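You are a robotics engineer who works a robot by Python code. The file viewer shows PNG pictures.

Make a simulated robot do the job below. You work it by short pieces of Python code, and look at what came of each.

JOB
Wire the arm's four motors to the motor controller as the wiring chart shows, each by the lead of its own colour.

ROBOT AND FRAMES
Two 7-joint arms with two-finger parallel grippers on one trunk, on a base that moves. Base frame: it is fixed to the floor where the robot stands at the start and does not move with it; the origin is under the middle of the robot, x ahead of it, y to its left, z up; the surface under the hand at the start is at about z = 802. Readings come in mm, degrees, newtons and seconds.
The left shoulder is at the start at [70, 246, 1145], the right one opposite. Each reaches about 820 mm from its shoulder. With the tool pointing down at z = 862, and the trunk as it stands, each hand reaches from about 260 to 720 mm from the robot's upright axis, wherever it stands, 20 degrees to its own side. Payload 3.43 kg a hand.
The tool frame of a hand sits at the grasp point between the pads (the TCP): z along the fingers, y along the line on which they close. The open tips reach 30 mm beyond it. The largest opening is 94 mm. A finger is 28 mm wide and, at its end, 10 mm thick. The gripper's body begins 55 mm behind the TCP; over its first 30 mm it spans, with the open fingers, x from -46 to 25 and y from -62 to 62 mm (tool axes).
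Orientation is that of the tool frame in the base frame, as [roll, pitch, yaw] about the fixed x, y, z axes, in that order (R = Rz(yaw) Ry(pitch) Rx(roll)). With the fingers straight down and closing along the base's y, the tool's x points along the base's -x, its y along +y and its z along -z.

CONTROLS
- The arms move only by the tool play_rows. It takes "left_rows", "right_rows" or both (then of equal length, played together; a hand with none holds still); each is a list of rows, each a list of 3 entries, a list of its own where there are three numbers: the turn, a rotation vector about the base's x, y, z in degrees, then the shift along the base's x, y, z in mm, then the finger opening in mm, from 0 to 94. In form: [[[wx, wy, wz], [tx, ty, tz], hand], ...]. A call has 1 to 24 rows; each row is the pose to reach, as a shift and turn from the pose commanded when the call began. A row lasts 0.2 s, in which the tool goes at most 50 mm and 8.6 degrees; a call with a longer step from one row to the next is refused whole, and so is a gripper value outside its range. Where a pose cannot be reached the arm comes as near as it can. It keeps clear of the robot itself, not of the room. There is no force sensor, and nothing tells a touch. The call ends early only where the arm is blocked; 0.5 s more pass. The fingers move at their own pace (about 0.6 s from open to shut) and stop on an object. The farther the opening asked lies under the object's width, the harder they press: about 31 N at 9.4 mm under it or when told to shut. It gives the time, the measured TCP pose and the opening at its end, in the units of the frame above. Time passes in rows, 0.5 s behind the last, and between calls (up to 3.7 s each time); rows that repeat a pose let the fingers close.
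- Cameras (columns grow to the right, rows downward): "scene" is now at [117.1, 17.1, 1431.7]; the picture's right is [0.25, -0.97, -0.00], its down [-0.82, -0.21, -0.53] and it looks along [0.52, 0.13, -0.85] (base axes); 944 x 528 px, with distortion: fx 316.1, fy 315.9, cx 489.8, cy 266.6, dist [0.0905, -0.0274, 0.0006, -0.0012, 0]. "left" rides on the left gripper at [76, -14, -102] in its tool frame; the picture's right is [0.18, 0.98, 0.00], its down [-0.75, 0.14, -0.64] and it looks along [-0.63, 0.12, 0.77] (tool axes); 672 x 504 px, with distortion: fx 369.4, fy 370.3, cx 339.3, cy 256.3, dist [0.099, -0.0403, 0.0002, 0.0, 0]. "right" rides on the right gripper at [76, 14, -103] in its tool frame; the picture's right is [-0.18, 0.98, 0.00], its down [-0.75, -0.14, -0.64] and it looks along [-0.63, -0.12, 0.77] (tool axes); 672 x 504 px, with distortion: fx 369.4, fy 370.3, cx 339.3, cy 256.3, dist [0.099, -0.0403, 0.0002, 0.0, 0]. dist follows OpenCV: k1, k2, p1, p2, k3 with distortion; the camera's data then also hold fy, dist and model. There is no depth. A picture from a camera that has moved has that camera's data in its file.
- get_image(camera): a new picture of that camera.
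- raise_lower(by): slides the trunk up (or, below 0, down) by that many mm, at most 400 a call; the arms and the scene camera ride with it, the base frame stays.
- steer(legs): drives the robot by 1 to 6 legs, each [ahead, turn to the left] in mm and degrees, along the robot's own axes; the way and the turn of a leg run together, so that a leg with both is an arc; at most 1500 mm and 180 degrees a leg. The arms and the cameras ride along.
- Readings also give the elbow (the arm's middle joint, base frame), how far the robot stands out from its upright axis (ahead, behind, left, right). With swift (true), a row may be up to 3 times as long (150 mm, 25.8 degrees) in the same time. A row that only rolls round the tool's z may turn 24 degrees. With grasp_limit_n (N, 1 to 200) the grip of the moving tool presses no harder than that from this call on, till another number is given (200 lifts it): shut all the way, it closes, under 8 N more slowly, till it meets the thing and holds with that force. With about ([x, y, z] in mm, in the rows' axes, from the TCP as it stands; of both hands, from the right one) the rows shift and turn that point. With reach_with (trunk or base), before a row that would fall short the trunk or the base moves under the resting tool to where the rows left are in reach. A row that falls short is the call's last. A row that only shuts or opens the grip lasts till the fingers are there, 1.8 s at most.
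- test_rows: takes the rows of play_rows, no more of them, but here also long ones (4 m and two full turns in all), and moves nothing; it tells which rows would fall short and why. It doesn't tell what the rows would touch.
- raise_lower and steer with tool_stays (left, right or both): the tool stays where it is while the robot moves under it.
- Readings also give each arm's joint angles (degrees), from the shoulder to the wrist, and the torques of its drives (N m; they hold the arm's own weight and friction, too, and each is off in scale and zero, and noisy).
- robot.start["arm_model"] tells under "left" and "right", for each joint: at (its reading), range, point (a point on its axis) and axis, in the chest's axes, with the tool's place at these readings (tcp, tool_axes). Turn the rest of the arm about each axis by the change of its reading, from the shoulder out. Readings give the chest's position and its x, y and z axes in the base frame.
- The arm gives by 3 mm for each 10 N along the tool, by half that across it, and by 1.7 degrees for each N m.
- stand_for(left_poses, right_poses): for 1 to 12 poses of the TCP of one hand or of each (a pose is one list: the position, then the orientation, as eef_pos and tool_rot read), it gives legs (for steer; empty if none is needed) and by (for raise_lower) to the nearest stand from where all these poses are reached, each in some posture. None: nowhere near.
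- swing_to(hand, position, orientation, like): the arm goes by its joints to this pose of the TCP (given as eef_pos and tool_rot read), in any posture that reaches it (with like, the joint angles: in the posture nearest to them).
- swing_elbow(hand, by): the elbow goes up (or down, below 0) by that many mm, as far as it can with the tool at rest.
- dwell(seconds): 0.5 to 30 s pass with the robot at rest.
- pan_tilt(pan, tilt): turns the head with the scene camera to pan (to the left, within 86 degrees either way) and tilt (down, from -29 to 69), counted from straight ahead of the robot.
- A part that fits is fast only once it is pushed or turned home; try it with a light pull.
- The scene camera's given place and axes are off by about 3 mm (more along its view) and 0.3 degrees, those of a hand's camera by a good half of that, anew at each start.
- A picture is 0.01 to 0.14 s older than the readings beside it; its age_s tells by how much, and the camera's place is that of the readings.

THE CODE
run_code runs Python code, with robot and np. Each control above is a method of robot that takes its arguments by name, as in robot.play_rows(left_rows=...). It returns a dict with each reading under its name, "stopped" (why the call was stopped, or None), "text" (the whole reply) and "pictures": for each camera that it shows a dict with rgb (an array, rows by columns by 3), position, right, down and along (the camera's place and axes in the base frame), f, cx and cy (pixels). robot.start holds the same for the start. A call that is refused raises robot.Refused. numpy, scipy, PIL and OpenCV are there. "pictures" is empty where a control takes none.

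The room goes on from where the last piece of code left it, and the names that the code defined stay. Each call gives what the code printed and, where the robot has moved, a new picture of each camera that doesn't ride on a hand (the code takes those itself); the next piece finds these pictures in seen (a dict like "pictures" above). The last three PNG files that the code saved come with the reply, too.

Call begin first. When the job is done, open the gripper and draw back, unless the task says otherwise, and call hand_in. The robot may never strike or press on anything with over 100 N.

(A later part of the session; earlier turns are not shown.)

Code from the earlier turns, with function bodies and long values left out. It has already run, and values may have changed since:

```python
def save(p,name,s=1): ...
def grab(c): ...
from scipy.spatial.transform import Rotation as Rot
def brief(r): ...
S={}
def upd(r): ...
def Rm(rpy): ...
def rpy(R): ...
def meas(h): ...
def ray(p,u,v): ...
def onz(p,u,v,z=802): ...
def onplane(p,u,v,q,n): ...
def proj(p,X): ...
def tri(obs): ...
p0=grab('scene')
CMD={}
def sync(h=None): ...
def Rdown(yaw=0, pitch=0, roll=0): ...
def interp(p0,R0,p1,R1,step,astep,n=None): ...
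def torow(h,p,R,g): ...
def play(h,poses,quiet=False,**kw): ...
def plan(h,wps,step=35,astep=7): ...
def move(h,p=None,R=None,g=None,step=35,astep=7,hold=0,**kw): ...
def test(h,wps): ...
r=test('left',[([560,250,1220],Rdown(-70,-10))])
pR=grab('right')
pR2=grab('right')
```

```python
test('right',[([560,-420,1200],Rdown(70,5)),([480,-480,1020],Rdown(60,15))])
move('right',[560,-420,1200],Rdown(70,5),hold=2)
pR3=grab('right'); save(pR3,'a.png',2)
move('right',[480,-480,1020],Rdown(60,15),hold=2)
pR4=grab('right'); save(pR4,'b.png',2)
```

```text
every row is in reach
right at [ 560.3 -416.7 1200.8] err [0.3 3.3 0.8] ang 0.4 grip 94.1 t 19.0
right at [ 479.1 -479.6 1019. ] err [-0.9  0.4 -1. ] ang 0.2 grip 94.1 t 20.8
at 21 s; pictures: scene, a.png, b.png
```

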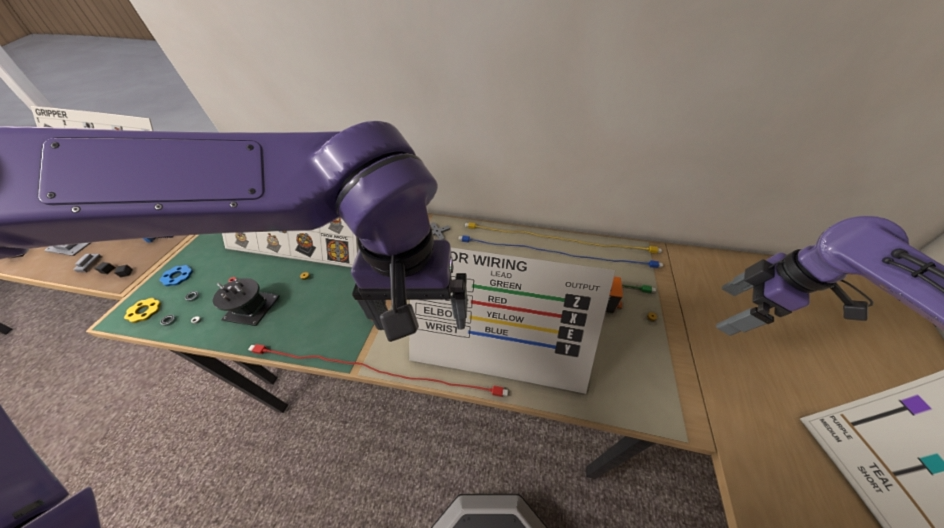

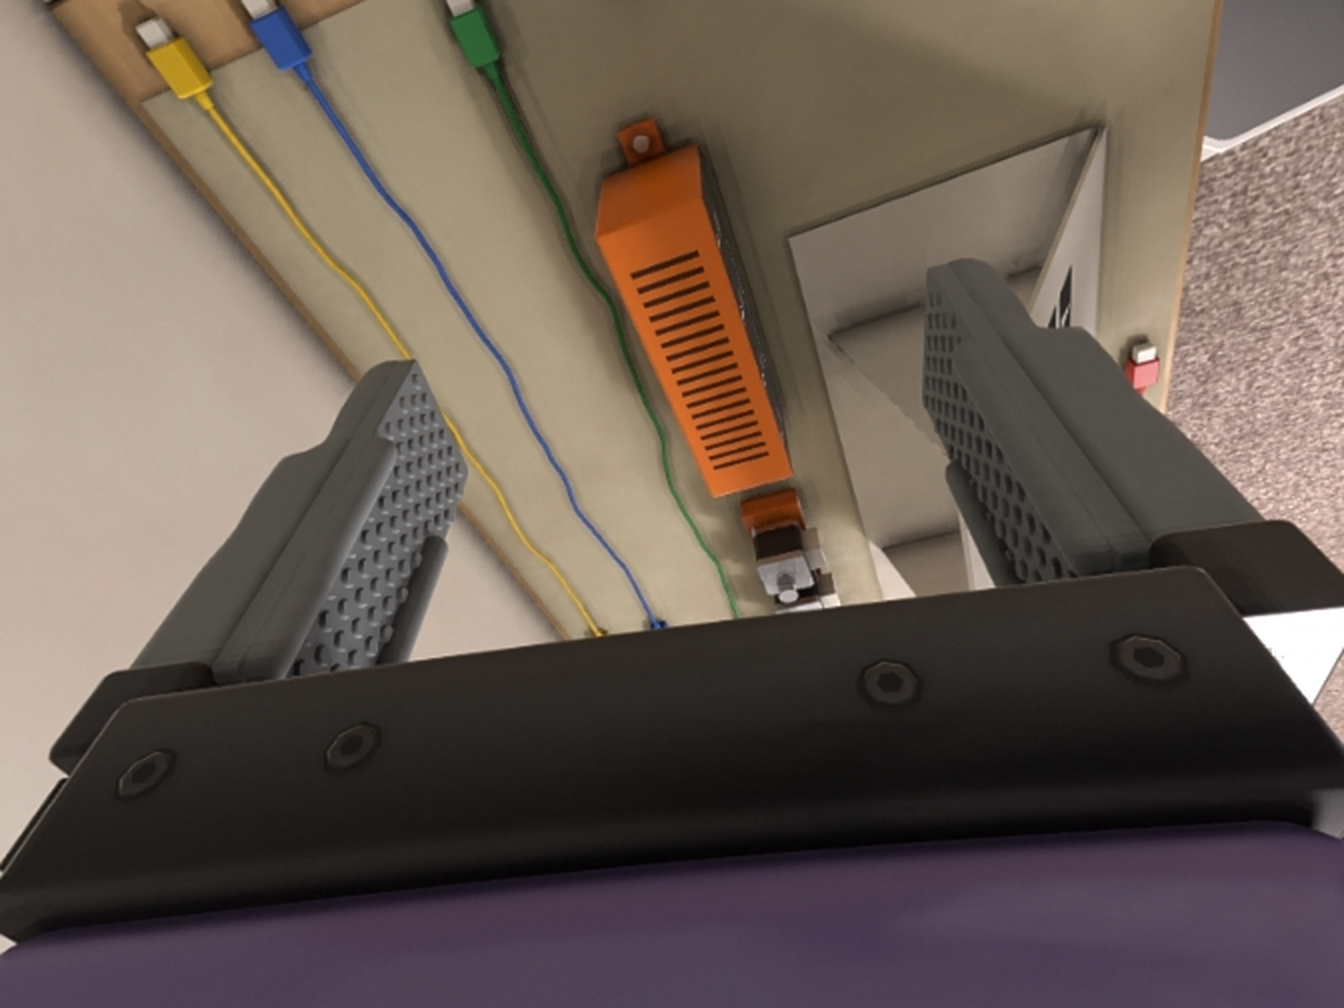

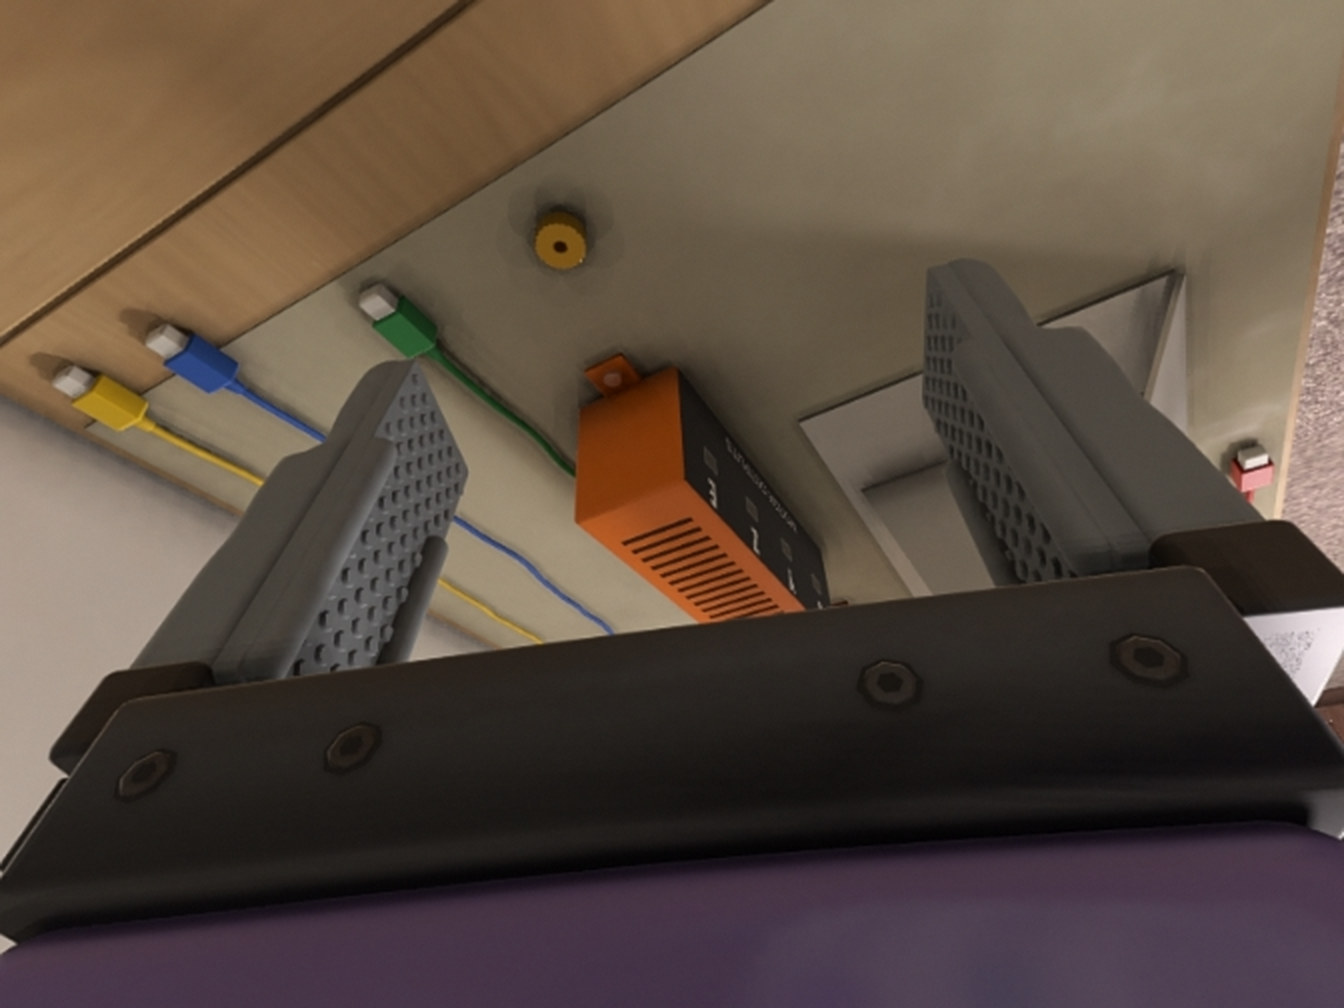

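```python
TH=-10.2
RT=Rot.from_euler('z',TH,degrees=True).as_matrix()
def T(u,v,z): return RT@np.array([u,v,z],float)
def toT(p): return RT.T@np.array(p,float)
def RTd(yaw=0,pitch=0,roll=0): return Rdown(yaw+TH,pitch,roll)
print('back right foot',toT(onz(pR3,789/2,237/2,805)),toT(onz(pR4,799/2,421/2,805)), toT(tri([(pR3,789/2,237/2),(pR4,799/2,421/2)])[0]))
print('front right foot',toT(onz(pR3,1104/2,124/2,802)),toT(onz(pR4,1184/2,272/2,802)))
print('back left foot',toT(onz(pR2,855/2,303/2,805)))
move('right',[450,-480,1200],Rdown(-45,5),hold=2)
pR5=grab('right'); save(pR5,'a.png',2)
upd(robot.pan_tilt(pan=-45,tilt=50)); p1=grab('scene'); save(p1,'b.png',2)
```

```text
back right foot [ 598.54 -152.45  805.  ] [ 597.89 -153.29  805.  ] [ 598.46 -151.61  803.41]
front right foot [ 405.19 -149.2   802.  ] [ 403.08 -145.11  802.  ]
back left foot [599.55 267.34 805.  ]
right at [ 448.2 -478.3 1199.3] err [-1.8  1.7 -0.7] ang 0.3 grip 94.1 t 24.5
at 26 s; pictures: scene, a.png, b.png
```

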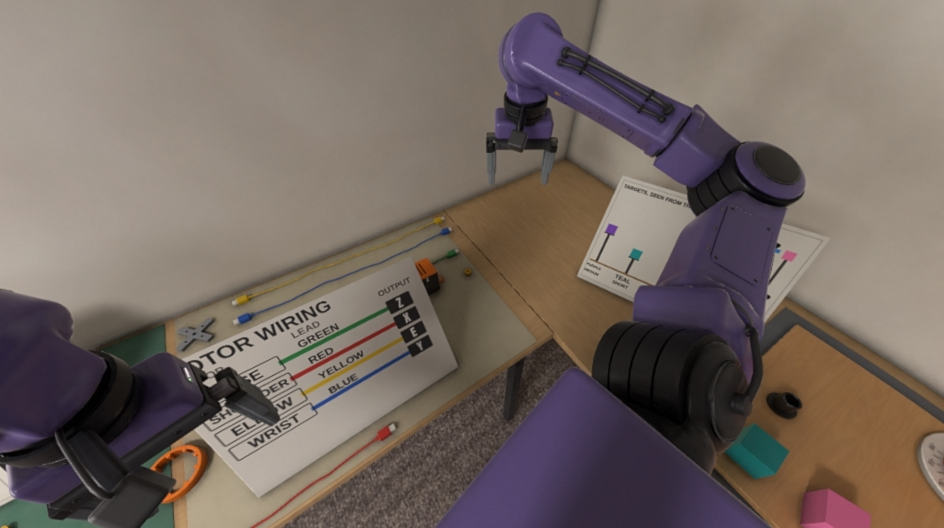

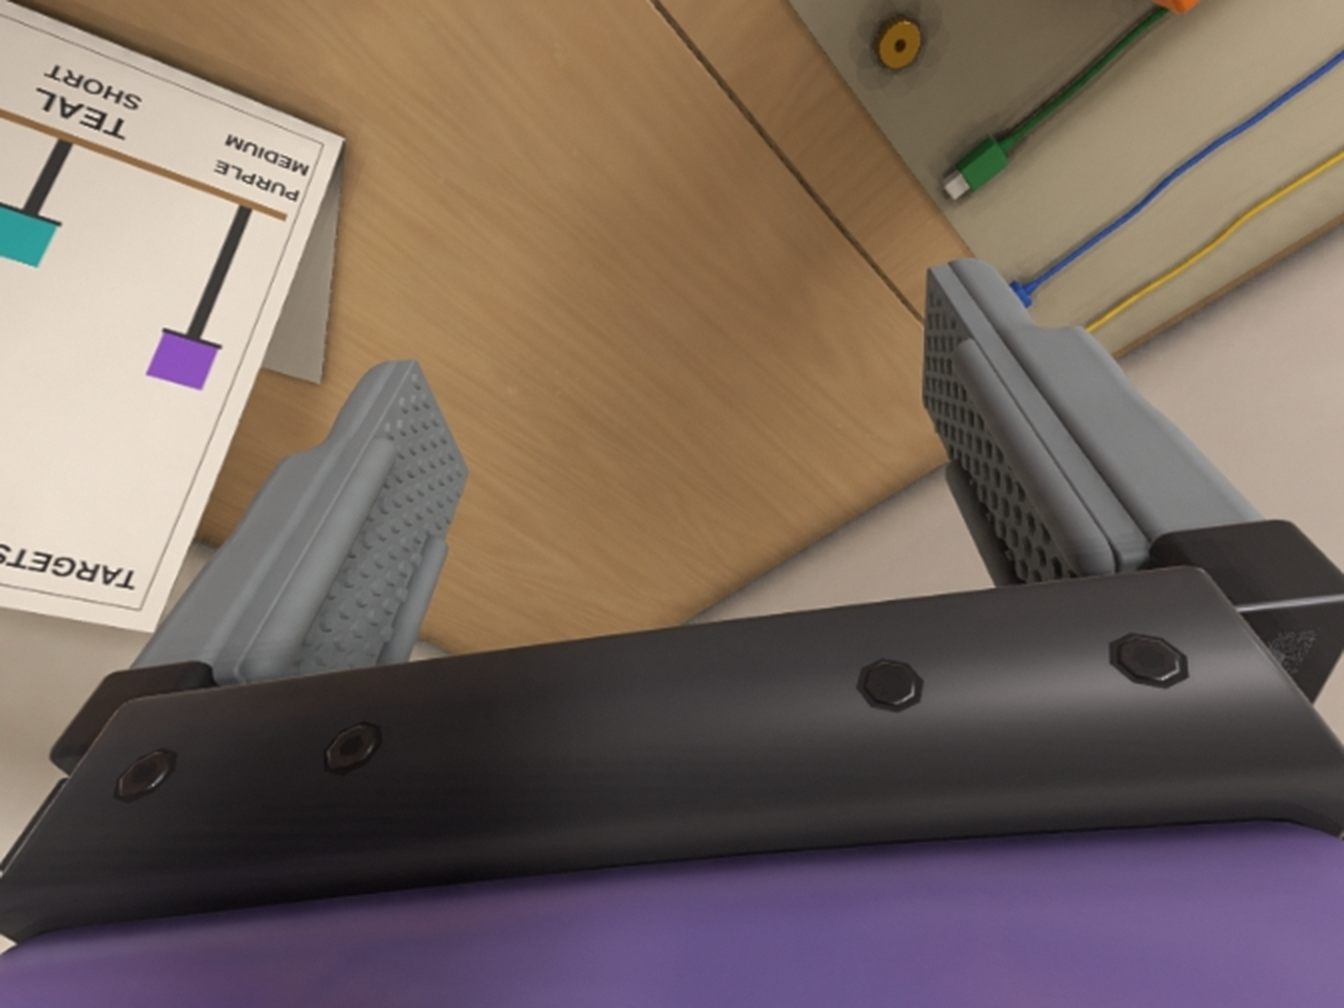

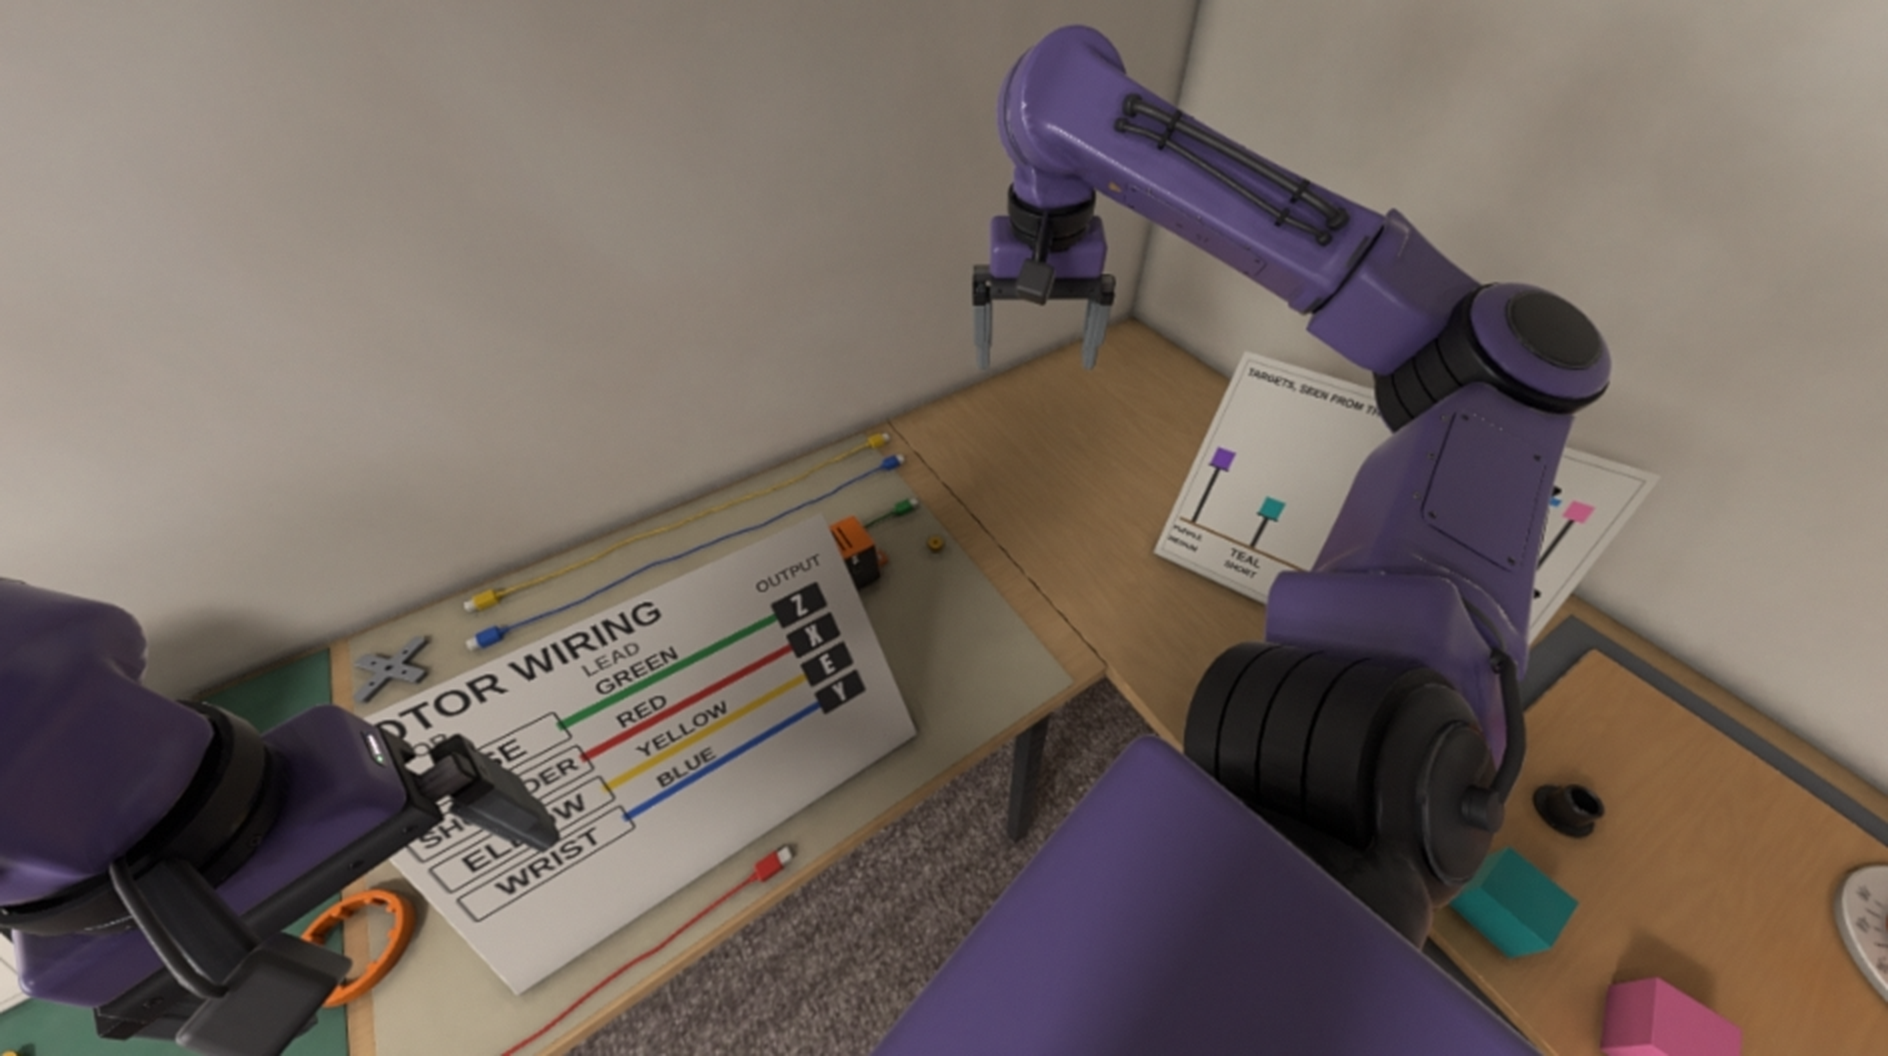

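```python
for n,(u,v) in dict(corner=(1132,318),seamback=(890,420),seamfront=(1106,664),tgtFL=(1154,553),tgtF2=(1268,612),edge2=(1175,730),edge3=(1430,935),chFR=(917,735),chFL=(518,994),ring=(360,945),gear=(934,543),cross=(392,668),yelL=(484,600),blueL=(488,637),yelR=(877,440),blueR=(892,462),greenR=(903,507),redR=(771,865)).items(): print(n,toT(onz(p1,u/2,v/2)))
print('tgt', toT(onz(pR5,346/2,137/2)),toT(onz(pR5,320/2,383/2)),toT(onz(pR5,30/2,2/2)), 'top',toT(tri([(pR5,153/2,632/2),(p1,1245/2,352/2)])[0]))
print('chart top R',toT(tri([(p1,823/2,513/2),(p0,614,269),(pR,633/1.5,358/1.5)])[0]))
upd(robot.pan_tilt(pan=-10,tilt=69)); p2=grab('scene'); save(p2,'b.png',2)
```

```text
corner [ 930.6  -995.19  802.  ]
seamback [ 937.17 -410.65  802.  ]
seamfront [ 349.2  -400.19  802.  ]
tgtFL [ 446.29 -583.5   802.  ]
tgtF2 [ 284.47 -636.77  802.  ]
edge2 [ 237.13 -408.83  802.  ]
edge3 [ -41.28 -461.4   802.  ]
chFR [ 408.43 -148.58  802.  ]
chFL [413.68 272.51 802.  ]
ring [542.15 384.35 802.  ]
gear [ 649.88 -323.49  802.  ]
cross [863.7  334.44 802.  ]
yelL [913.11 229.12 802.  ]
blueL [846.47 234.78 802.  ]
yelR [ 903.37 -365.38  802.  ]
blueR [ 840.43 -359.3   802.  ]
greenR [ 740.67 -322.3   802.  ]
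redR [378.08  46.47 802.  ]
tgt [ 444.37 -583.51  802.  ] [ 514.39 -763.12  802.  ] [ 297.96 -638.47  802.  ] top [ 498.36 -714.5  1069.19]
chart top R [ 604.14 -134.49 1047.55]
at 27 s; pictures: scene, b.png
```

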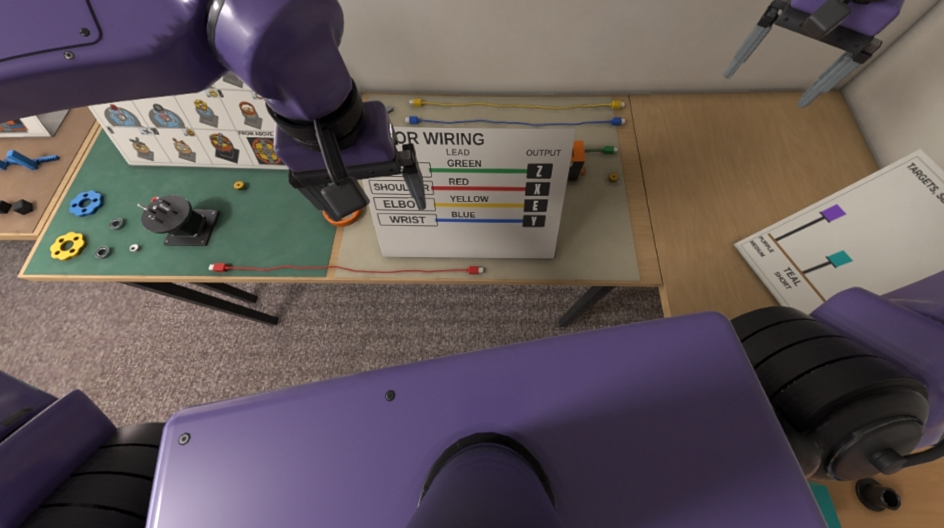

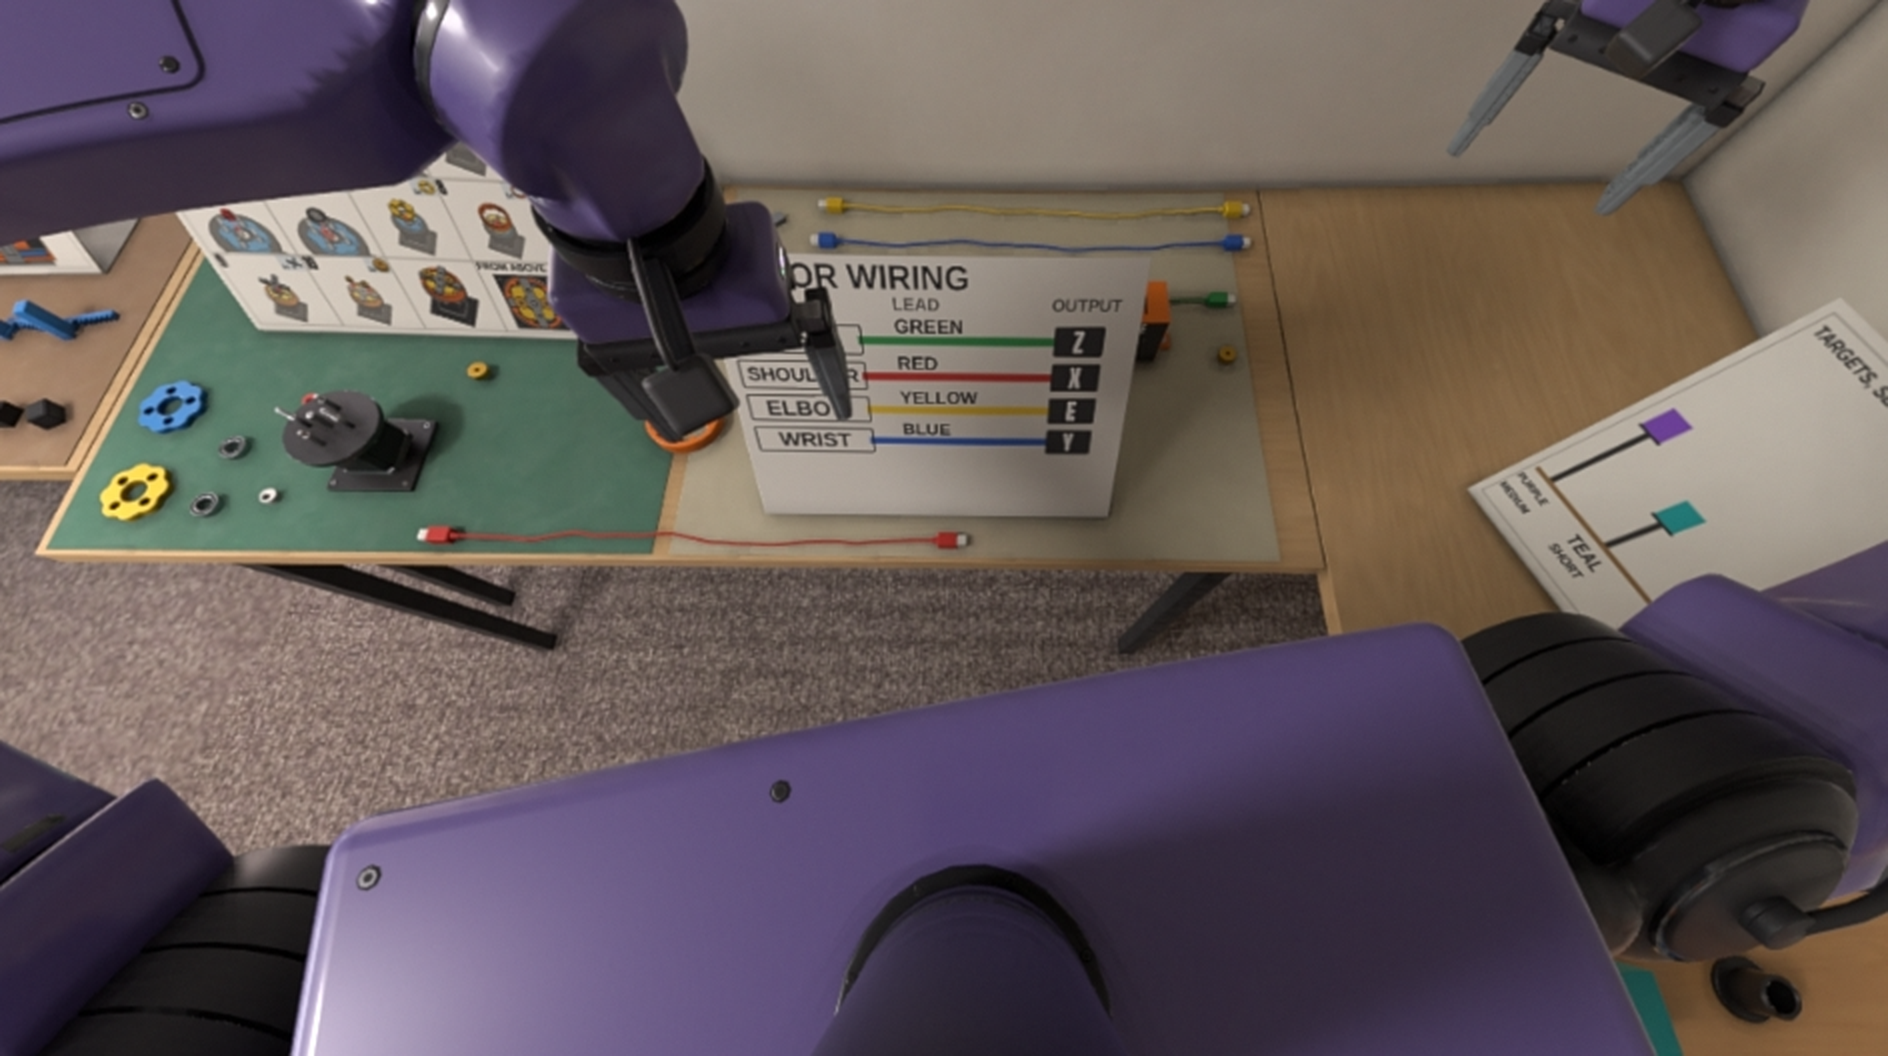

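```python
test('right',[([330,-330,1200],Rdown(-10,-50))])
move('right',[330,-330,1200],Rdown(-10,-50),hold=2)
pb=grab('right'); save(pb,'a.png',2); print(pb['position'],pb['along'])
```

```text
every row is in reach
right at [ 329.  -329.4 1199.9] err [-1.   0.6 -0.1] ang 0.4 grip 94.1 t 30.3
[ 360.8 -321.3 1323. ] [-0.2  -0.08 -0.98]
at 30 s; pictures: scene, a.png
```

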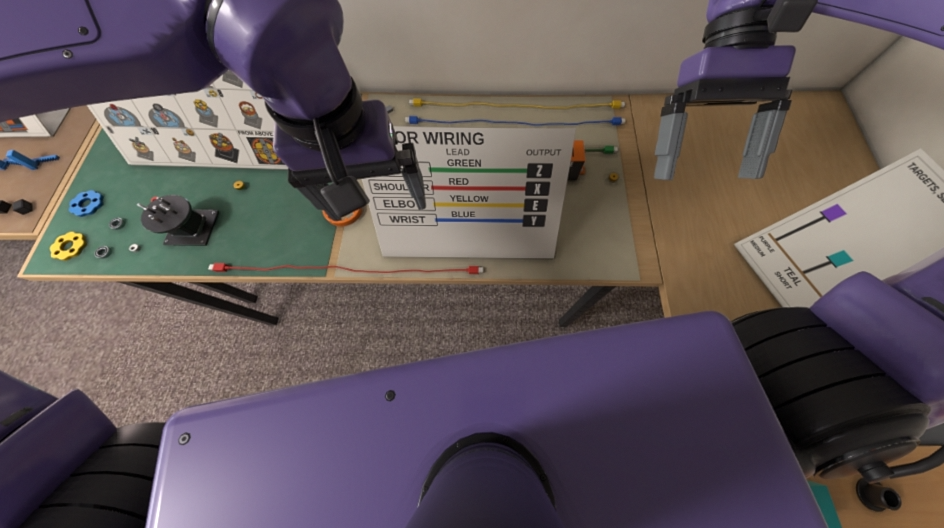

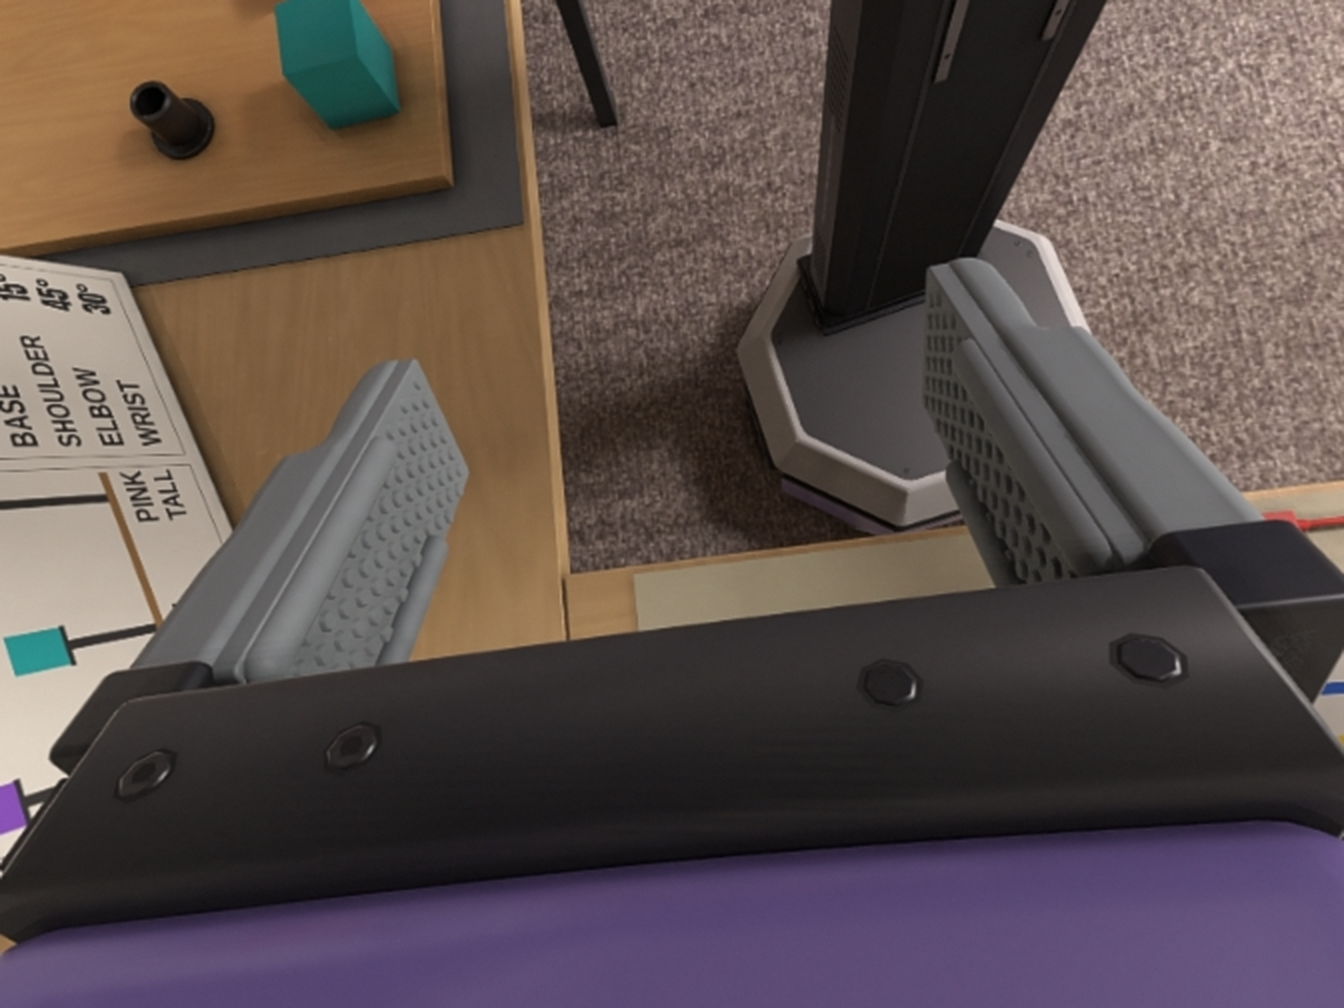

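```python
print('col',onz(pb,826/2,330/2,200),onz(pb,826/2,330/2,300),'base',onz(pb,900/2,528/2,200),onz(pb,740/2,352/2,200))
AM=robot.start['arm_model']
def fk(h,q,full=False):
    m=AM[h]; Rc=np.eye(3); t=np.zeros(3); pts=[]; axs=[]
    for i in range(7):
        pt=np.array(m['point'][i]); ax=np.array(m['axis'][i]); ax=ax/np.linalg.norm(ax)
        pts.append(Rc@pt+t); axs.append(Rc@ax)
        Ri=Rot.from_rotvec(ax*(q[i]-m['at'][i]),degrees=True).as_matrix()
        t=t+Rc@(pt-Ri@pt); Rc=Rc@Ri
    p=Rc@np.array(m['tcp'])+t; R=Rc@np.array(m['tool_axes']).T
    return (p,R,np.array(pts),np.array(axs)) if full else (p,R)
def chest():
    return np.array(S['chest position']),np.array(S['chest axes']).T
c,Rc=chest()
for h in ['left','right']:
    p,R=fk(h,S[h+'_joint angles']); print(c+Rc@p,meas(h)[0],rpy(Rc@R),S[h+'_tool_rot'],S[h+'_joint angles'])
test('right',[([330,-330,1200],Rdown(-30,-85))])
```

```text
col [ -77.55 -108.25  200.  ] [ -38.52 -127.23  300.  ] base [ 252.06 -106.44  200.  ] [ -90.01 -244.97  200.  ]
[ 347.13   89.88 1201.56] [ 348.3   89.3 1201. ] [180.    -0.09 179.98] [-179.9, 0.0, -180.0] [134.8, 39.7, 72.6, 124.0, 94.5, 99.8, -134.0]
[ 329.43 -328.67 1201.15] [ 329.  -329.4 1199.9] [179.55 -50.19 170.32] [179.6, -50.3, 170.2] [152.4, 57.9, 25.3, 106.3, 36.3, -157.7, 110.3]
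right hand would fall short: row 1 (row 1: joint 6 at its end (1 is at the shoulder); short by 1.0 mm and 14.0 degrees; no clear posture reaches the last pose from here; it does with the base 100.0 mm ahead and 0.0 to the left; it does with the tool turned by [1.0, -1.0, -15.0] degrees about the base axes; with reach_with the robot looks for a place from which the rows are in reach)
at 30 s; pictures: scene
```

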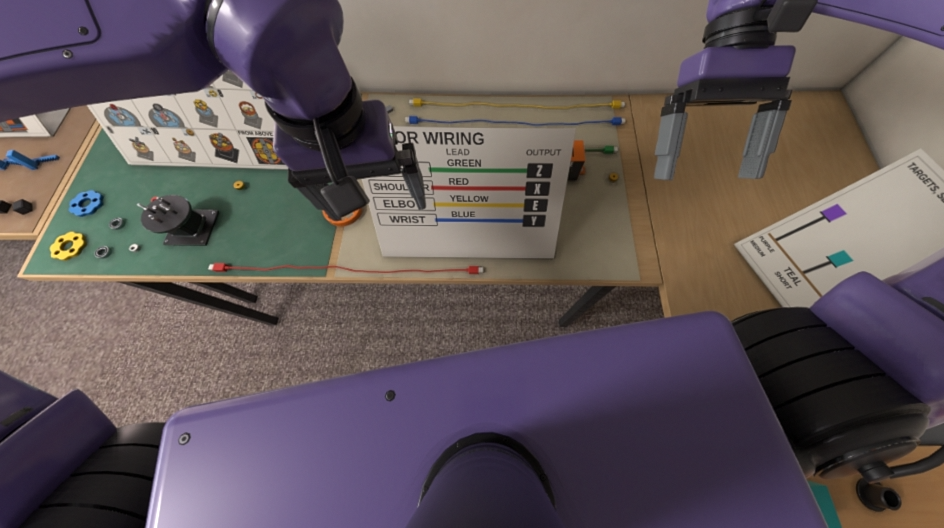

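```python
move('right',[400,-330,1200],Rdown(0,0))
test('right',[([400,-330,1200],Rdown(70,0)),([400,-330,1200],Rdown(135,10))])
move('right',None,Rdown(70,0)); move('right',None,Rdown(135,10),hold=2)
pb2=grab('right'); save(pb2,'a.png',1.5); print(pb2['position'],pb2['along'],S['right_joint angles'])
```

```text
right at [ 398.1 -327.8 1199.3] err [-1.9  2.2 -0.7] ang 0.2 grip 94.1 t 32.3
every row is in reach
right at [ 399.4 -329.3 1200.1] err [-0.6  0.7  0.1] ang 0.2 grip 94.1 t 34.8
right at [ 398.  -329.4 1199.1] err [-2.   0.6 -0.9] ang 0.2 grip 94.1 t 37.6
[ 453.6 -404.4 1287.3] [-0.45  0.62 -0.65] [122.7, 78.2, 76.9, 114.4, -16.2, -133.9, -45.6]
at 38 s; pictures: scene, a.png
```

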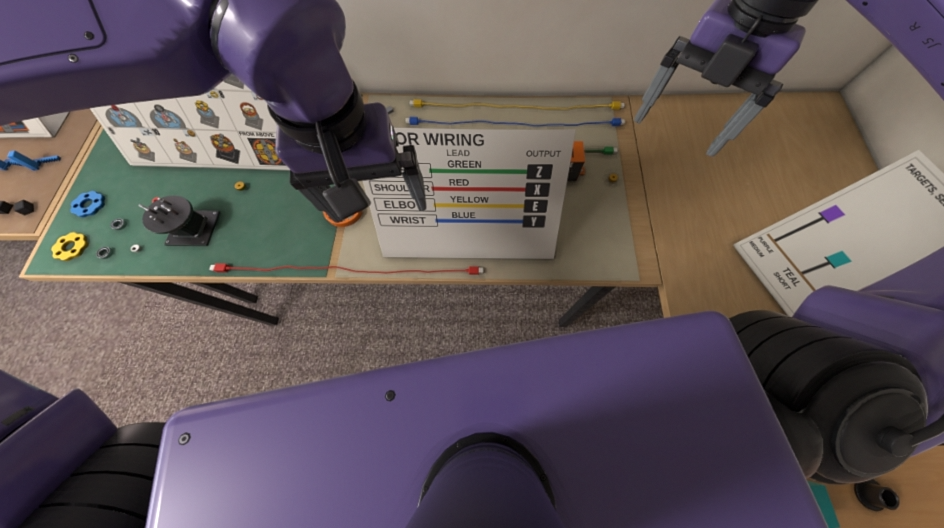

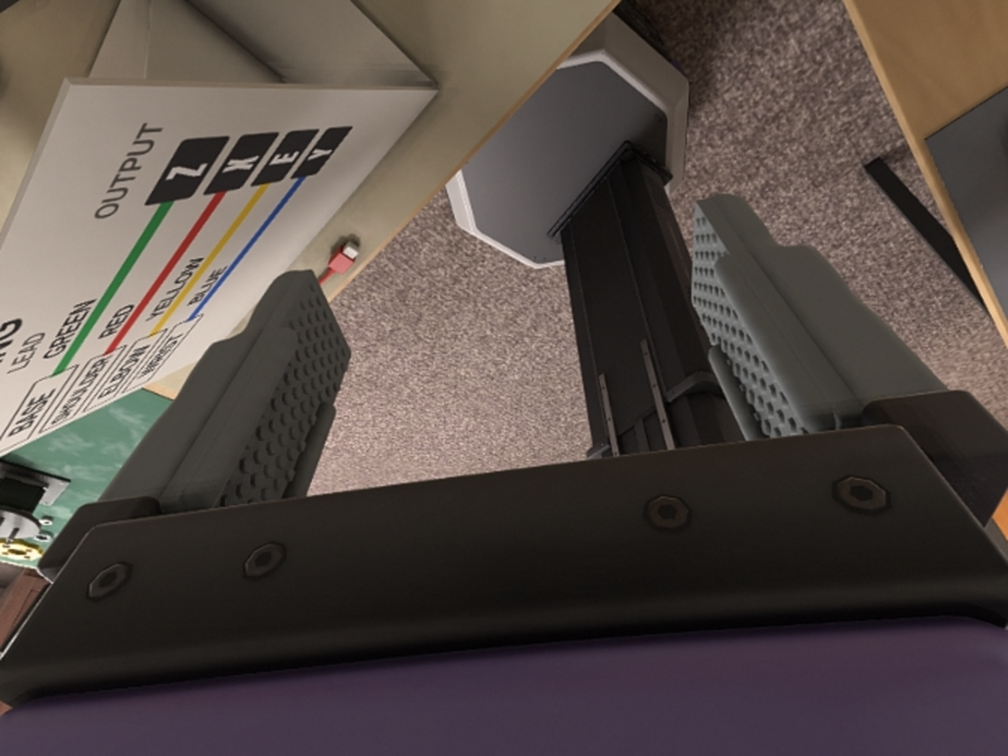

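```python
print('leg foot',toT(onz(p2,1125/2,650/2,0)),toT(onz(pb,607/2,122/2,0)),toT(onz(p2,553/2,645/2,0)))
move('right',[420,-330,1200],RTd(80,0))
test('left',[(T(330,460,1200),RTd(20,10))])
move('left',T(330,460,1200),RTd(20,10),hold=2)
upd(robot.pan_tilt(pan=-10,tilt=60)); pS0=grab('scene'); save(pS0,'a.png',2)
pL0=grab('left'); save(pL0,'b.png',1.5)
print(S['left_joint angles'],S['right_joint angles'])
```

```text
leg foot [ 396.42 -339.25    0.  ] [-645.13 -460.01    0.  ] [ 411.99 1008.91    0.  ]
right at [ 419.1 -328.9 1200. ] err [-0.9  1.1  0. ] ang 0.4 grip 94.1 t 40.1
left hand would fall short: row 1 (row 1: joint 1, 7 at its end (1 is at the shoulder); short by 50.0 mm and 2.0 degrees; another posture of the arm reaches the last pose; with reach_with the robot looks for a place from which the rows are in reach)
!! None 52.70293402539517 2.4130066872238274
time: 42.2
left_eef_pos: [396.5, 342.5, 1199.5]
left_tool_rot: [179.9, 8.1, -171.7]
left_grip_width: 94.0
left_joint angles: [169.1, 81.3, 33.1, 125.4, 63.0, 119.9, -172.7]
left_joint torques: [6.2, -9.94, 9.83, -2.17, -0.27, -0.27, 0.07]
left_elbow: [105.2, 533.0, 1303.5]
left hand out of reach, approached as far as the arm can: row 8 (row 8: joint 1, 7 at its end (1 is at the shoulder); short by 17.0 mm and 1.0 degrees)
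right_eef_pos: [419.3, -329.5, 1199.5]
right_tool_rot: [179.9, 0.0, -110.3]
right_grip_width: 94.1
right_joint angles: [132.5, 74.8, 67.0, 115.7, -27.1, -127.4, 16.1]
right_joint torques: [7.34, -4.55, 8.27, -1.6, 0.04, -0.01, -0.03]
right_elbow: [150.8, -517.5, 1311.5]
left joints allow a turn about the tool's z of: [0.0, -340.0]
trunk travel left (down, up): [-832.0, 8.0]
robot x, y, heading: [-0.4, -0.7, 0.2]
stands out: [483.0, 272.0, 601.0, 590.0]
chest position: [-0.3, -0.2, 1251.4]
chest axes: [[1.0, 0.0, -0.0003], [0.0, 1.0, 0.0005], [0.0003, -0.0005, 1.0]]
head pan, tilt: [-10.0, 68.8]
Traceback (most recent call last):
  File "code13", line 5, in <module>
    move('left',T(330,460,1200),RTd(20,10),hold=2)
    ~~~~^^^^^^^^^^^^^^^^^^^^^^^^^^^^^^^^^^^^^^^^^^
  File "code4", line 42, in move
    ps=plan(h,[(p,R,g)],step,astep); return play(h,ps+[ps[-1]]*hold,**kw)
                                            ~~~~^^^^^^^^^^^^^^^^^^^^^^^^^
  File "code4", line 30, in play
    print('!!',r['stopped'],e,ea); print(r['text']); sync(h); raise RuntimeError('stopped')
                                                              ^^^^^^^^^^^^^^^^^^^^^^^^^^^^^
RuntimeError: stopped
at 42 s; pictures: scene
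```

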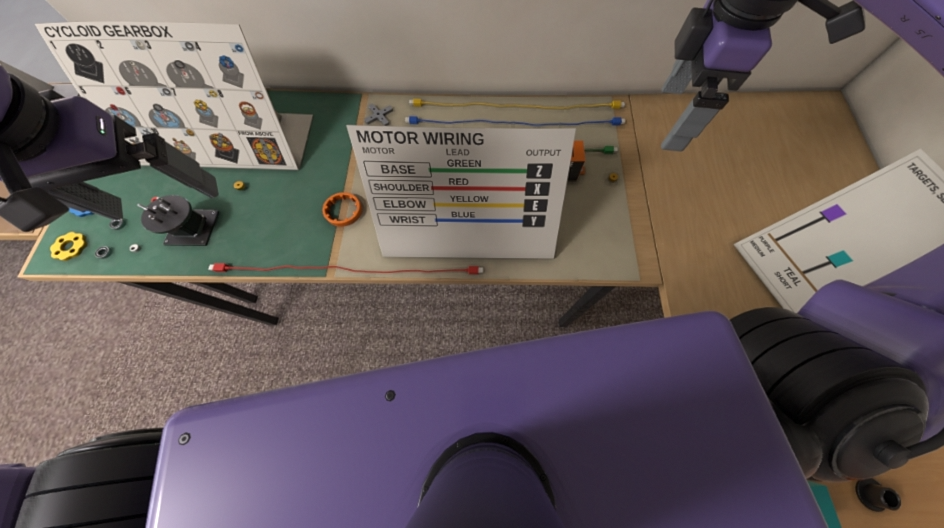

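```python
pS0=grab('scene'); save(pS0,'a.png',2)
def ikstep(h,q,p,R,qpref=None,iters=60):
    rg=np.array(AM[h]['range']); q=np.array(q,float)
    for it in range(iters):
        pc,Rc_,pts,axs=fk(h,q,True)
        e=np.r_[p-pc,200*Rot.from_matrix(R@Rc_.T).as_rotvec()]
        J=np.r_[np.cross(axs,pc-pts).T,200*axs.T]
        Jp=J.T@np.linalg.inv(J@J.T+25*np.eye(6))
        dq=Jp@e
        if it<iters-8:
            mid=rg.mean(1);hw=(rg[:,1]-rg[:,0])/2
            g=-((q-mid)/hw)**3*0.15 if qpref is None else np.radians(qpref-q)*0.3
            dq+=(np.eye(7)-Jp@J)@g
        dq=np.degrees(dq); m=np.abs(dq).max()
        if m>15: dq*=15/m
        q=np.clip(q+dq,rg[:,0],rg[:,1])
    pc,Rc_=fk(h,q)
    return q,np.linalg.norm(p-pc)+200*Rot.from_matrix(R@Rc_.T).magnitude()
def fams(h,p,R,n=25):
    rg=np.array(AM[h]['range']); out=[]; rs=np.random.RandomState(0)
    for i in range(n):
        q,e=ikstep(h,rs.uniform(rg[:,0],rg[:,1]),np.array(p,float),R,iters=100)
        if e<1 and all(np.abs(q-o).max()>25 for o in out): out.append(q)
    for q in out: print('   ',np.round(q),'elbow',np.round(fk(h,q,True)[2][3]),'margin',round(np.minimum(q-rg[:,0],rg[:,1]-q).min()))
    return out
for nm,p,R in [('L ins',[480,150,-330],Rdown(0,25)),('L pick',[560,300,-370],Rdown(90,25)),('L pick red',[330,500,-370],Rdown(90,25))]:
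    print(nm); fams('left',p,R)
for nm,p,R in [('R ins',[480,-150,-330],Rdown(0,25)),('R pick',[560,-300,-370],Rdown(-90,25)),('R chart',[350,60,-200],Rdown(90,0,30))]:
    print(nm); fams('right',p,R)
```

```text
L ins
    [111.  32.  39. 117.  40.  55. -93.] elbow [317. 383.  69.] margin 27
    [  95.   43.   57.  117. -111.  -69.  109.] elbow [298. 427.   2.] margin 27
    [ 132.  -18.    8.  117. -162.  -13. -172.] elbow [294. 154. 161.] margin 0
L pick
    [ 94.  30.  48.  76.  62.  83. -65.] elbow [333. 370.  -1.] margin 53
    [109.  -6.  -3.  76. -21. -47. 134.] elbow [352. 217.  66.] margin 17
    [107.  10.  16.  76. -46. -59. 150.] elbow [352. 287.  58.] margin 22
L pick red
    [ 86.  94.  58. 119.  23.  87. -76.] elbow [ 73. 537. -16.] margin 25
    [  95.   95.   49.  119. -106.  -88.  155.] elbow [ 71. 537. -19.] margin 17
    [ 52.  93.  91. 119.  25.  85. -74.] elbow [ 80. 537.  -7.] margin 25
    [ 120.    9.  -27.  119. -140.  -10. -145.] elbow [329. 307. 119.] margin 24
    [128.  26. -21. 119.  58.  25. -14.] elbow [289. 383. 134.] margin 25
R ins
    [111.  32.  39. 117.  40.  55. -93.] elbow [ 317. -383.   69.] margin 27
    [  95.   43.   57.  117. -111.  -69.  109.] elbow [ 298. -427.    2.] margin 27
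    [ 132.  -18.    8.  117. -162.  -13. -172.] elbow [ 294. -154.  161.] margin 0
R pick
    [ 94.  30.  48.  76.  62.  83. -64.] elbow [ 333. -370.   -1.] margin 53
    [109.  -6.  -3.  76. -21. -47. 134.] elbow [ 352. -217.   66.] margin 17
    [107.  10.  16.  76. -46. -59. 150.] elbow [ 352. -287.   57.] margin 22
R chart
    [ 95.   9.  80.  90.  91. 105. 134.] elbow [ 360. -260.   18.] margin 32
    [107.   5.  67.  90. -14. -93.   7.] elbow [ 351. -243.   75.] margin 28
at 42 s; pictures: a.png
```

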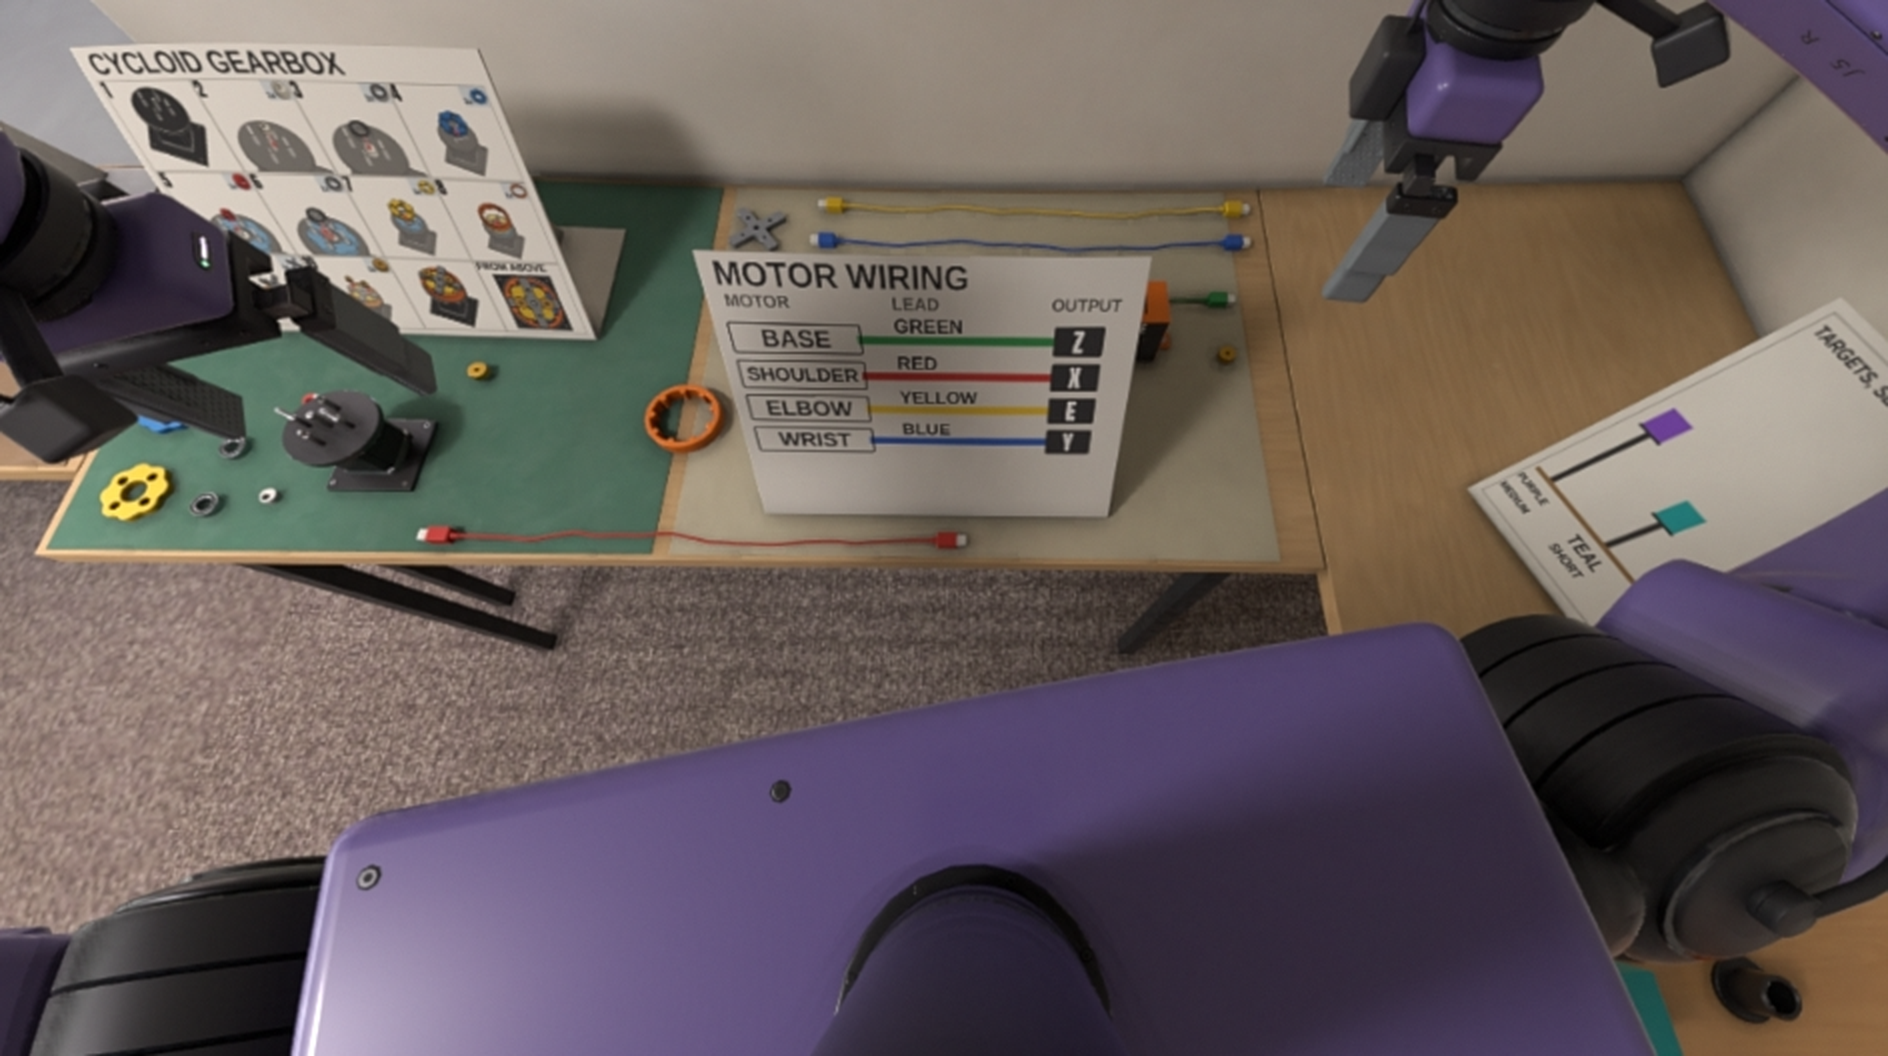

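```python
LM0={n:toT(onz(pS0,u/2,v/2,z)) for n,(u,v,z) in dict(chFL=(764,514,802),chFR=(1109,516,802),ring=(685,418,812),gearR=(1226,353,812),gearL=(478,370,812),cross=(757,229,806),redL=(438,535,810),redR=(951,540,810),gbx=(597,338,802),stand=(413,490,804)).items()}
for k,v in LM0.items(): print(k,v)
def ok(h,wps):
    p0,R0,g0=CMD[h]
    r=robot.test_rows(**{h+'_rows':[torow(h,np.array(w[0],float),w[1],g0) for w in wps]})
    good='every row is in reach' in r['text']
    if not good: print(r['text'])
    return good
def go(h,p=None,R=None,g=None,**kw):
    p=CMD[h][0] if p is None else p; R=CMD[h][1] if R is None else R
    if not ok(h,[(p,R)]): raise RuntimeError('not reachable')
    return move(h,p,R,g,**kw)
go('left',[400,480,1180],Rdown(70,15))
def base():
    x,y,a=S['robot x, y, heading']; return toT([x,y,0])[:2],a-TH
def steer(legs,**kw):
    r=upd(robot.steer(legs=legs,**kw)); sync(); print('base',base(),r['stopped'])
    if r['stopped']: print(r['text'])
    return r
steer([[0,-10.4],[190,0]])
upd(robot.pan_tilt(pan=0,tilt=62))
print(S['left_joint angles'],S['right_joint angles'])
```

```text
chFL [410.26 275.15 802.  ]
chFR [ 409.12 -150.37  802.  ]
ring [538.42 385.99 812.  ]
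gearR [ 641.3  -318.67  812.  ]
gearL [604.11 651.82 812.  ]
cross [857.58 334.61 806.  ]
redL [378.65 635.99 810.  ]
redR [373.69  44.39 810.  ]
gbx [665.58 524.35 802.  ]
stand [438.44 686.2  804.  ]
left at [ 399.2  481.  1180.5] err [-0.8  1.   0.5] ang 0.2 grip 94.0 t 44.6
base (array([186.12,   0.67]), -0.20000000000000107) None
[153.9, 94.6, 47.5, 116.3, 21.7, 145.2, -149.2] [131.4, 74.9, 68.2, 115.6, -27.0, -127.8, 16.4]
at 48 s; pictures: scene
```

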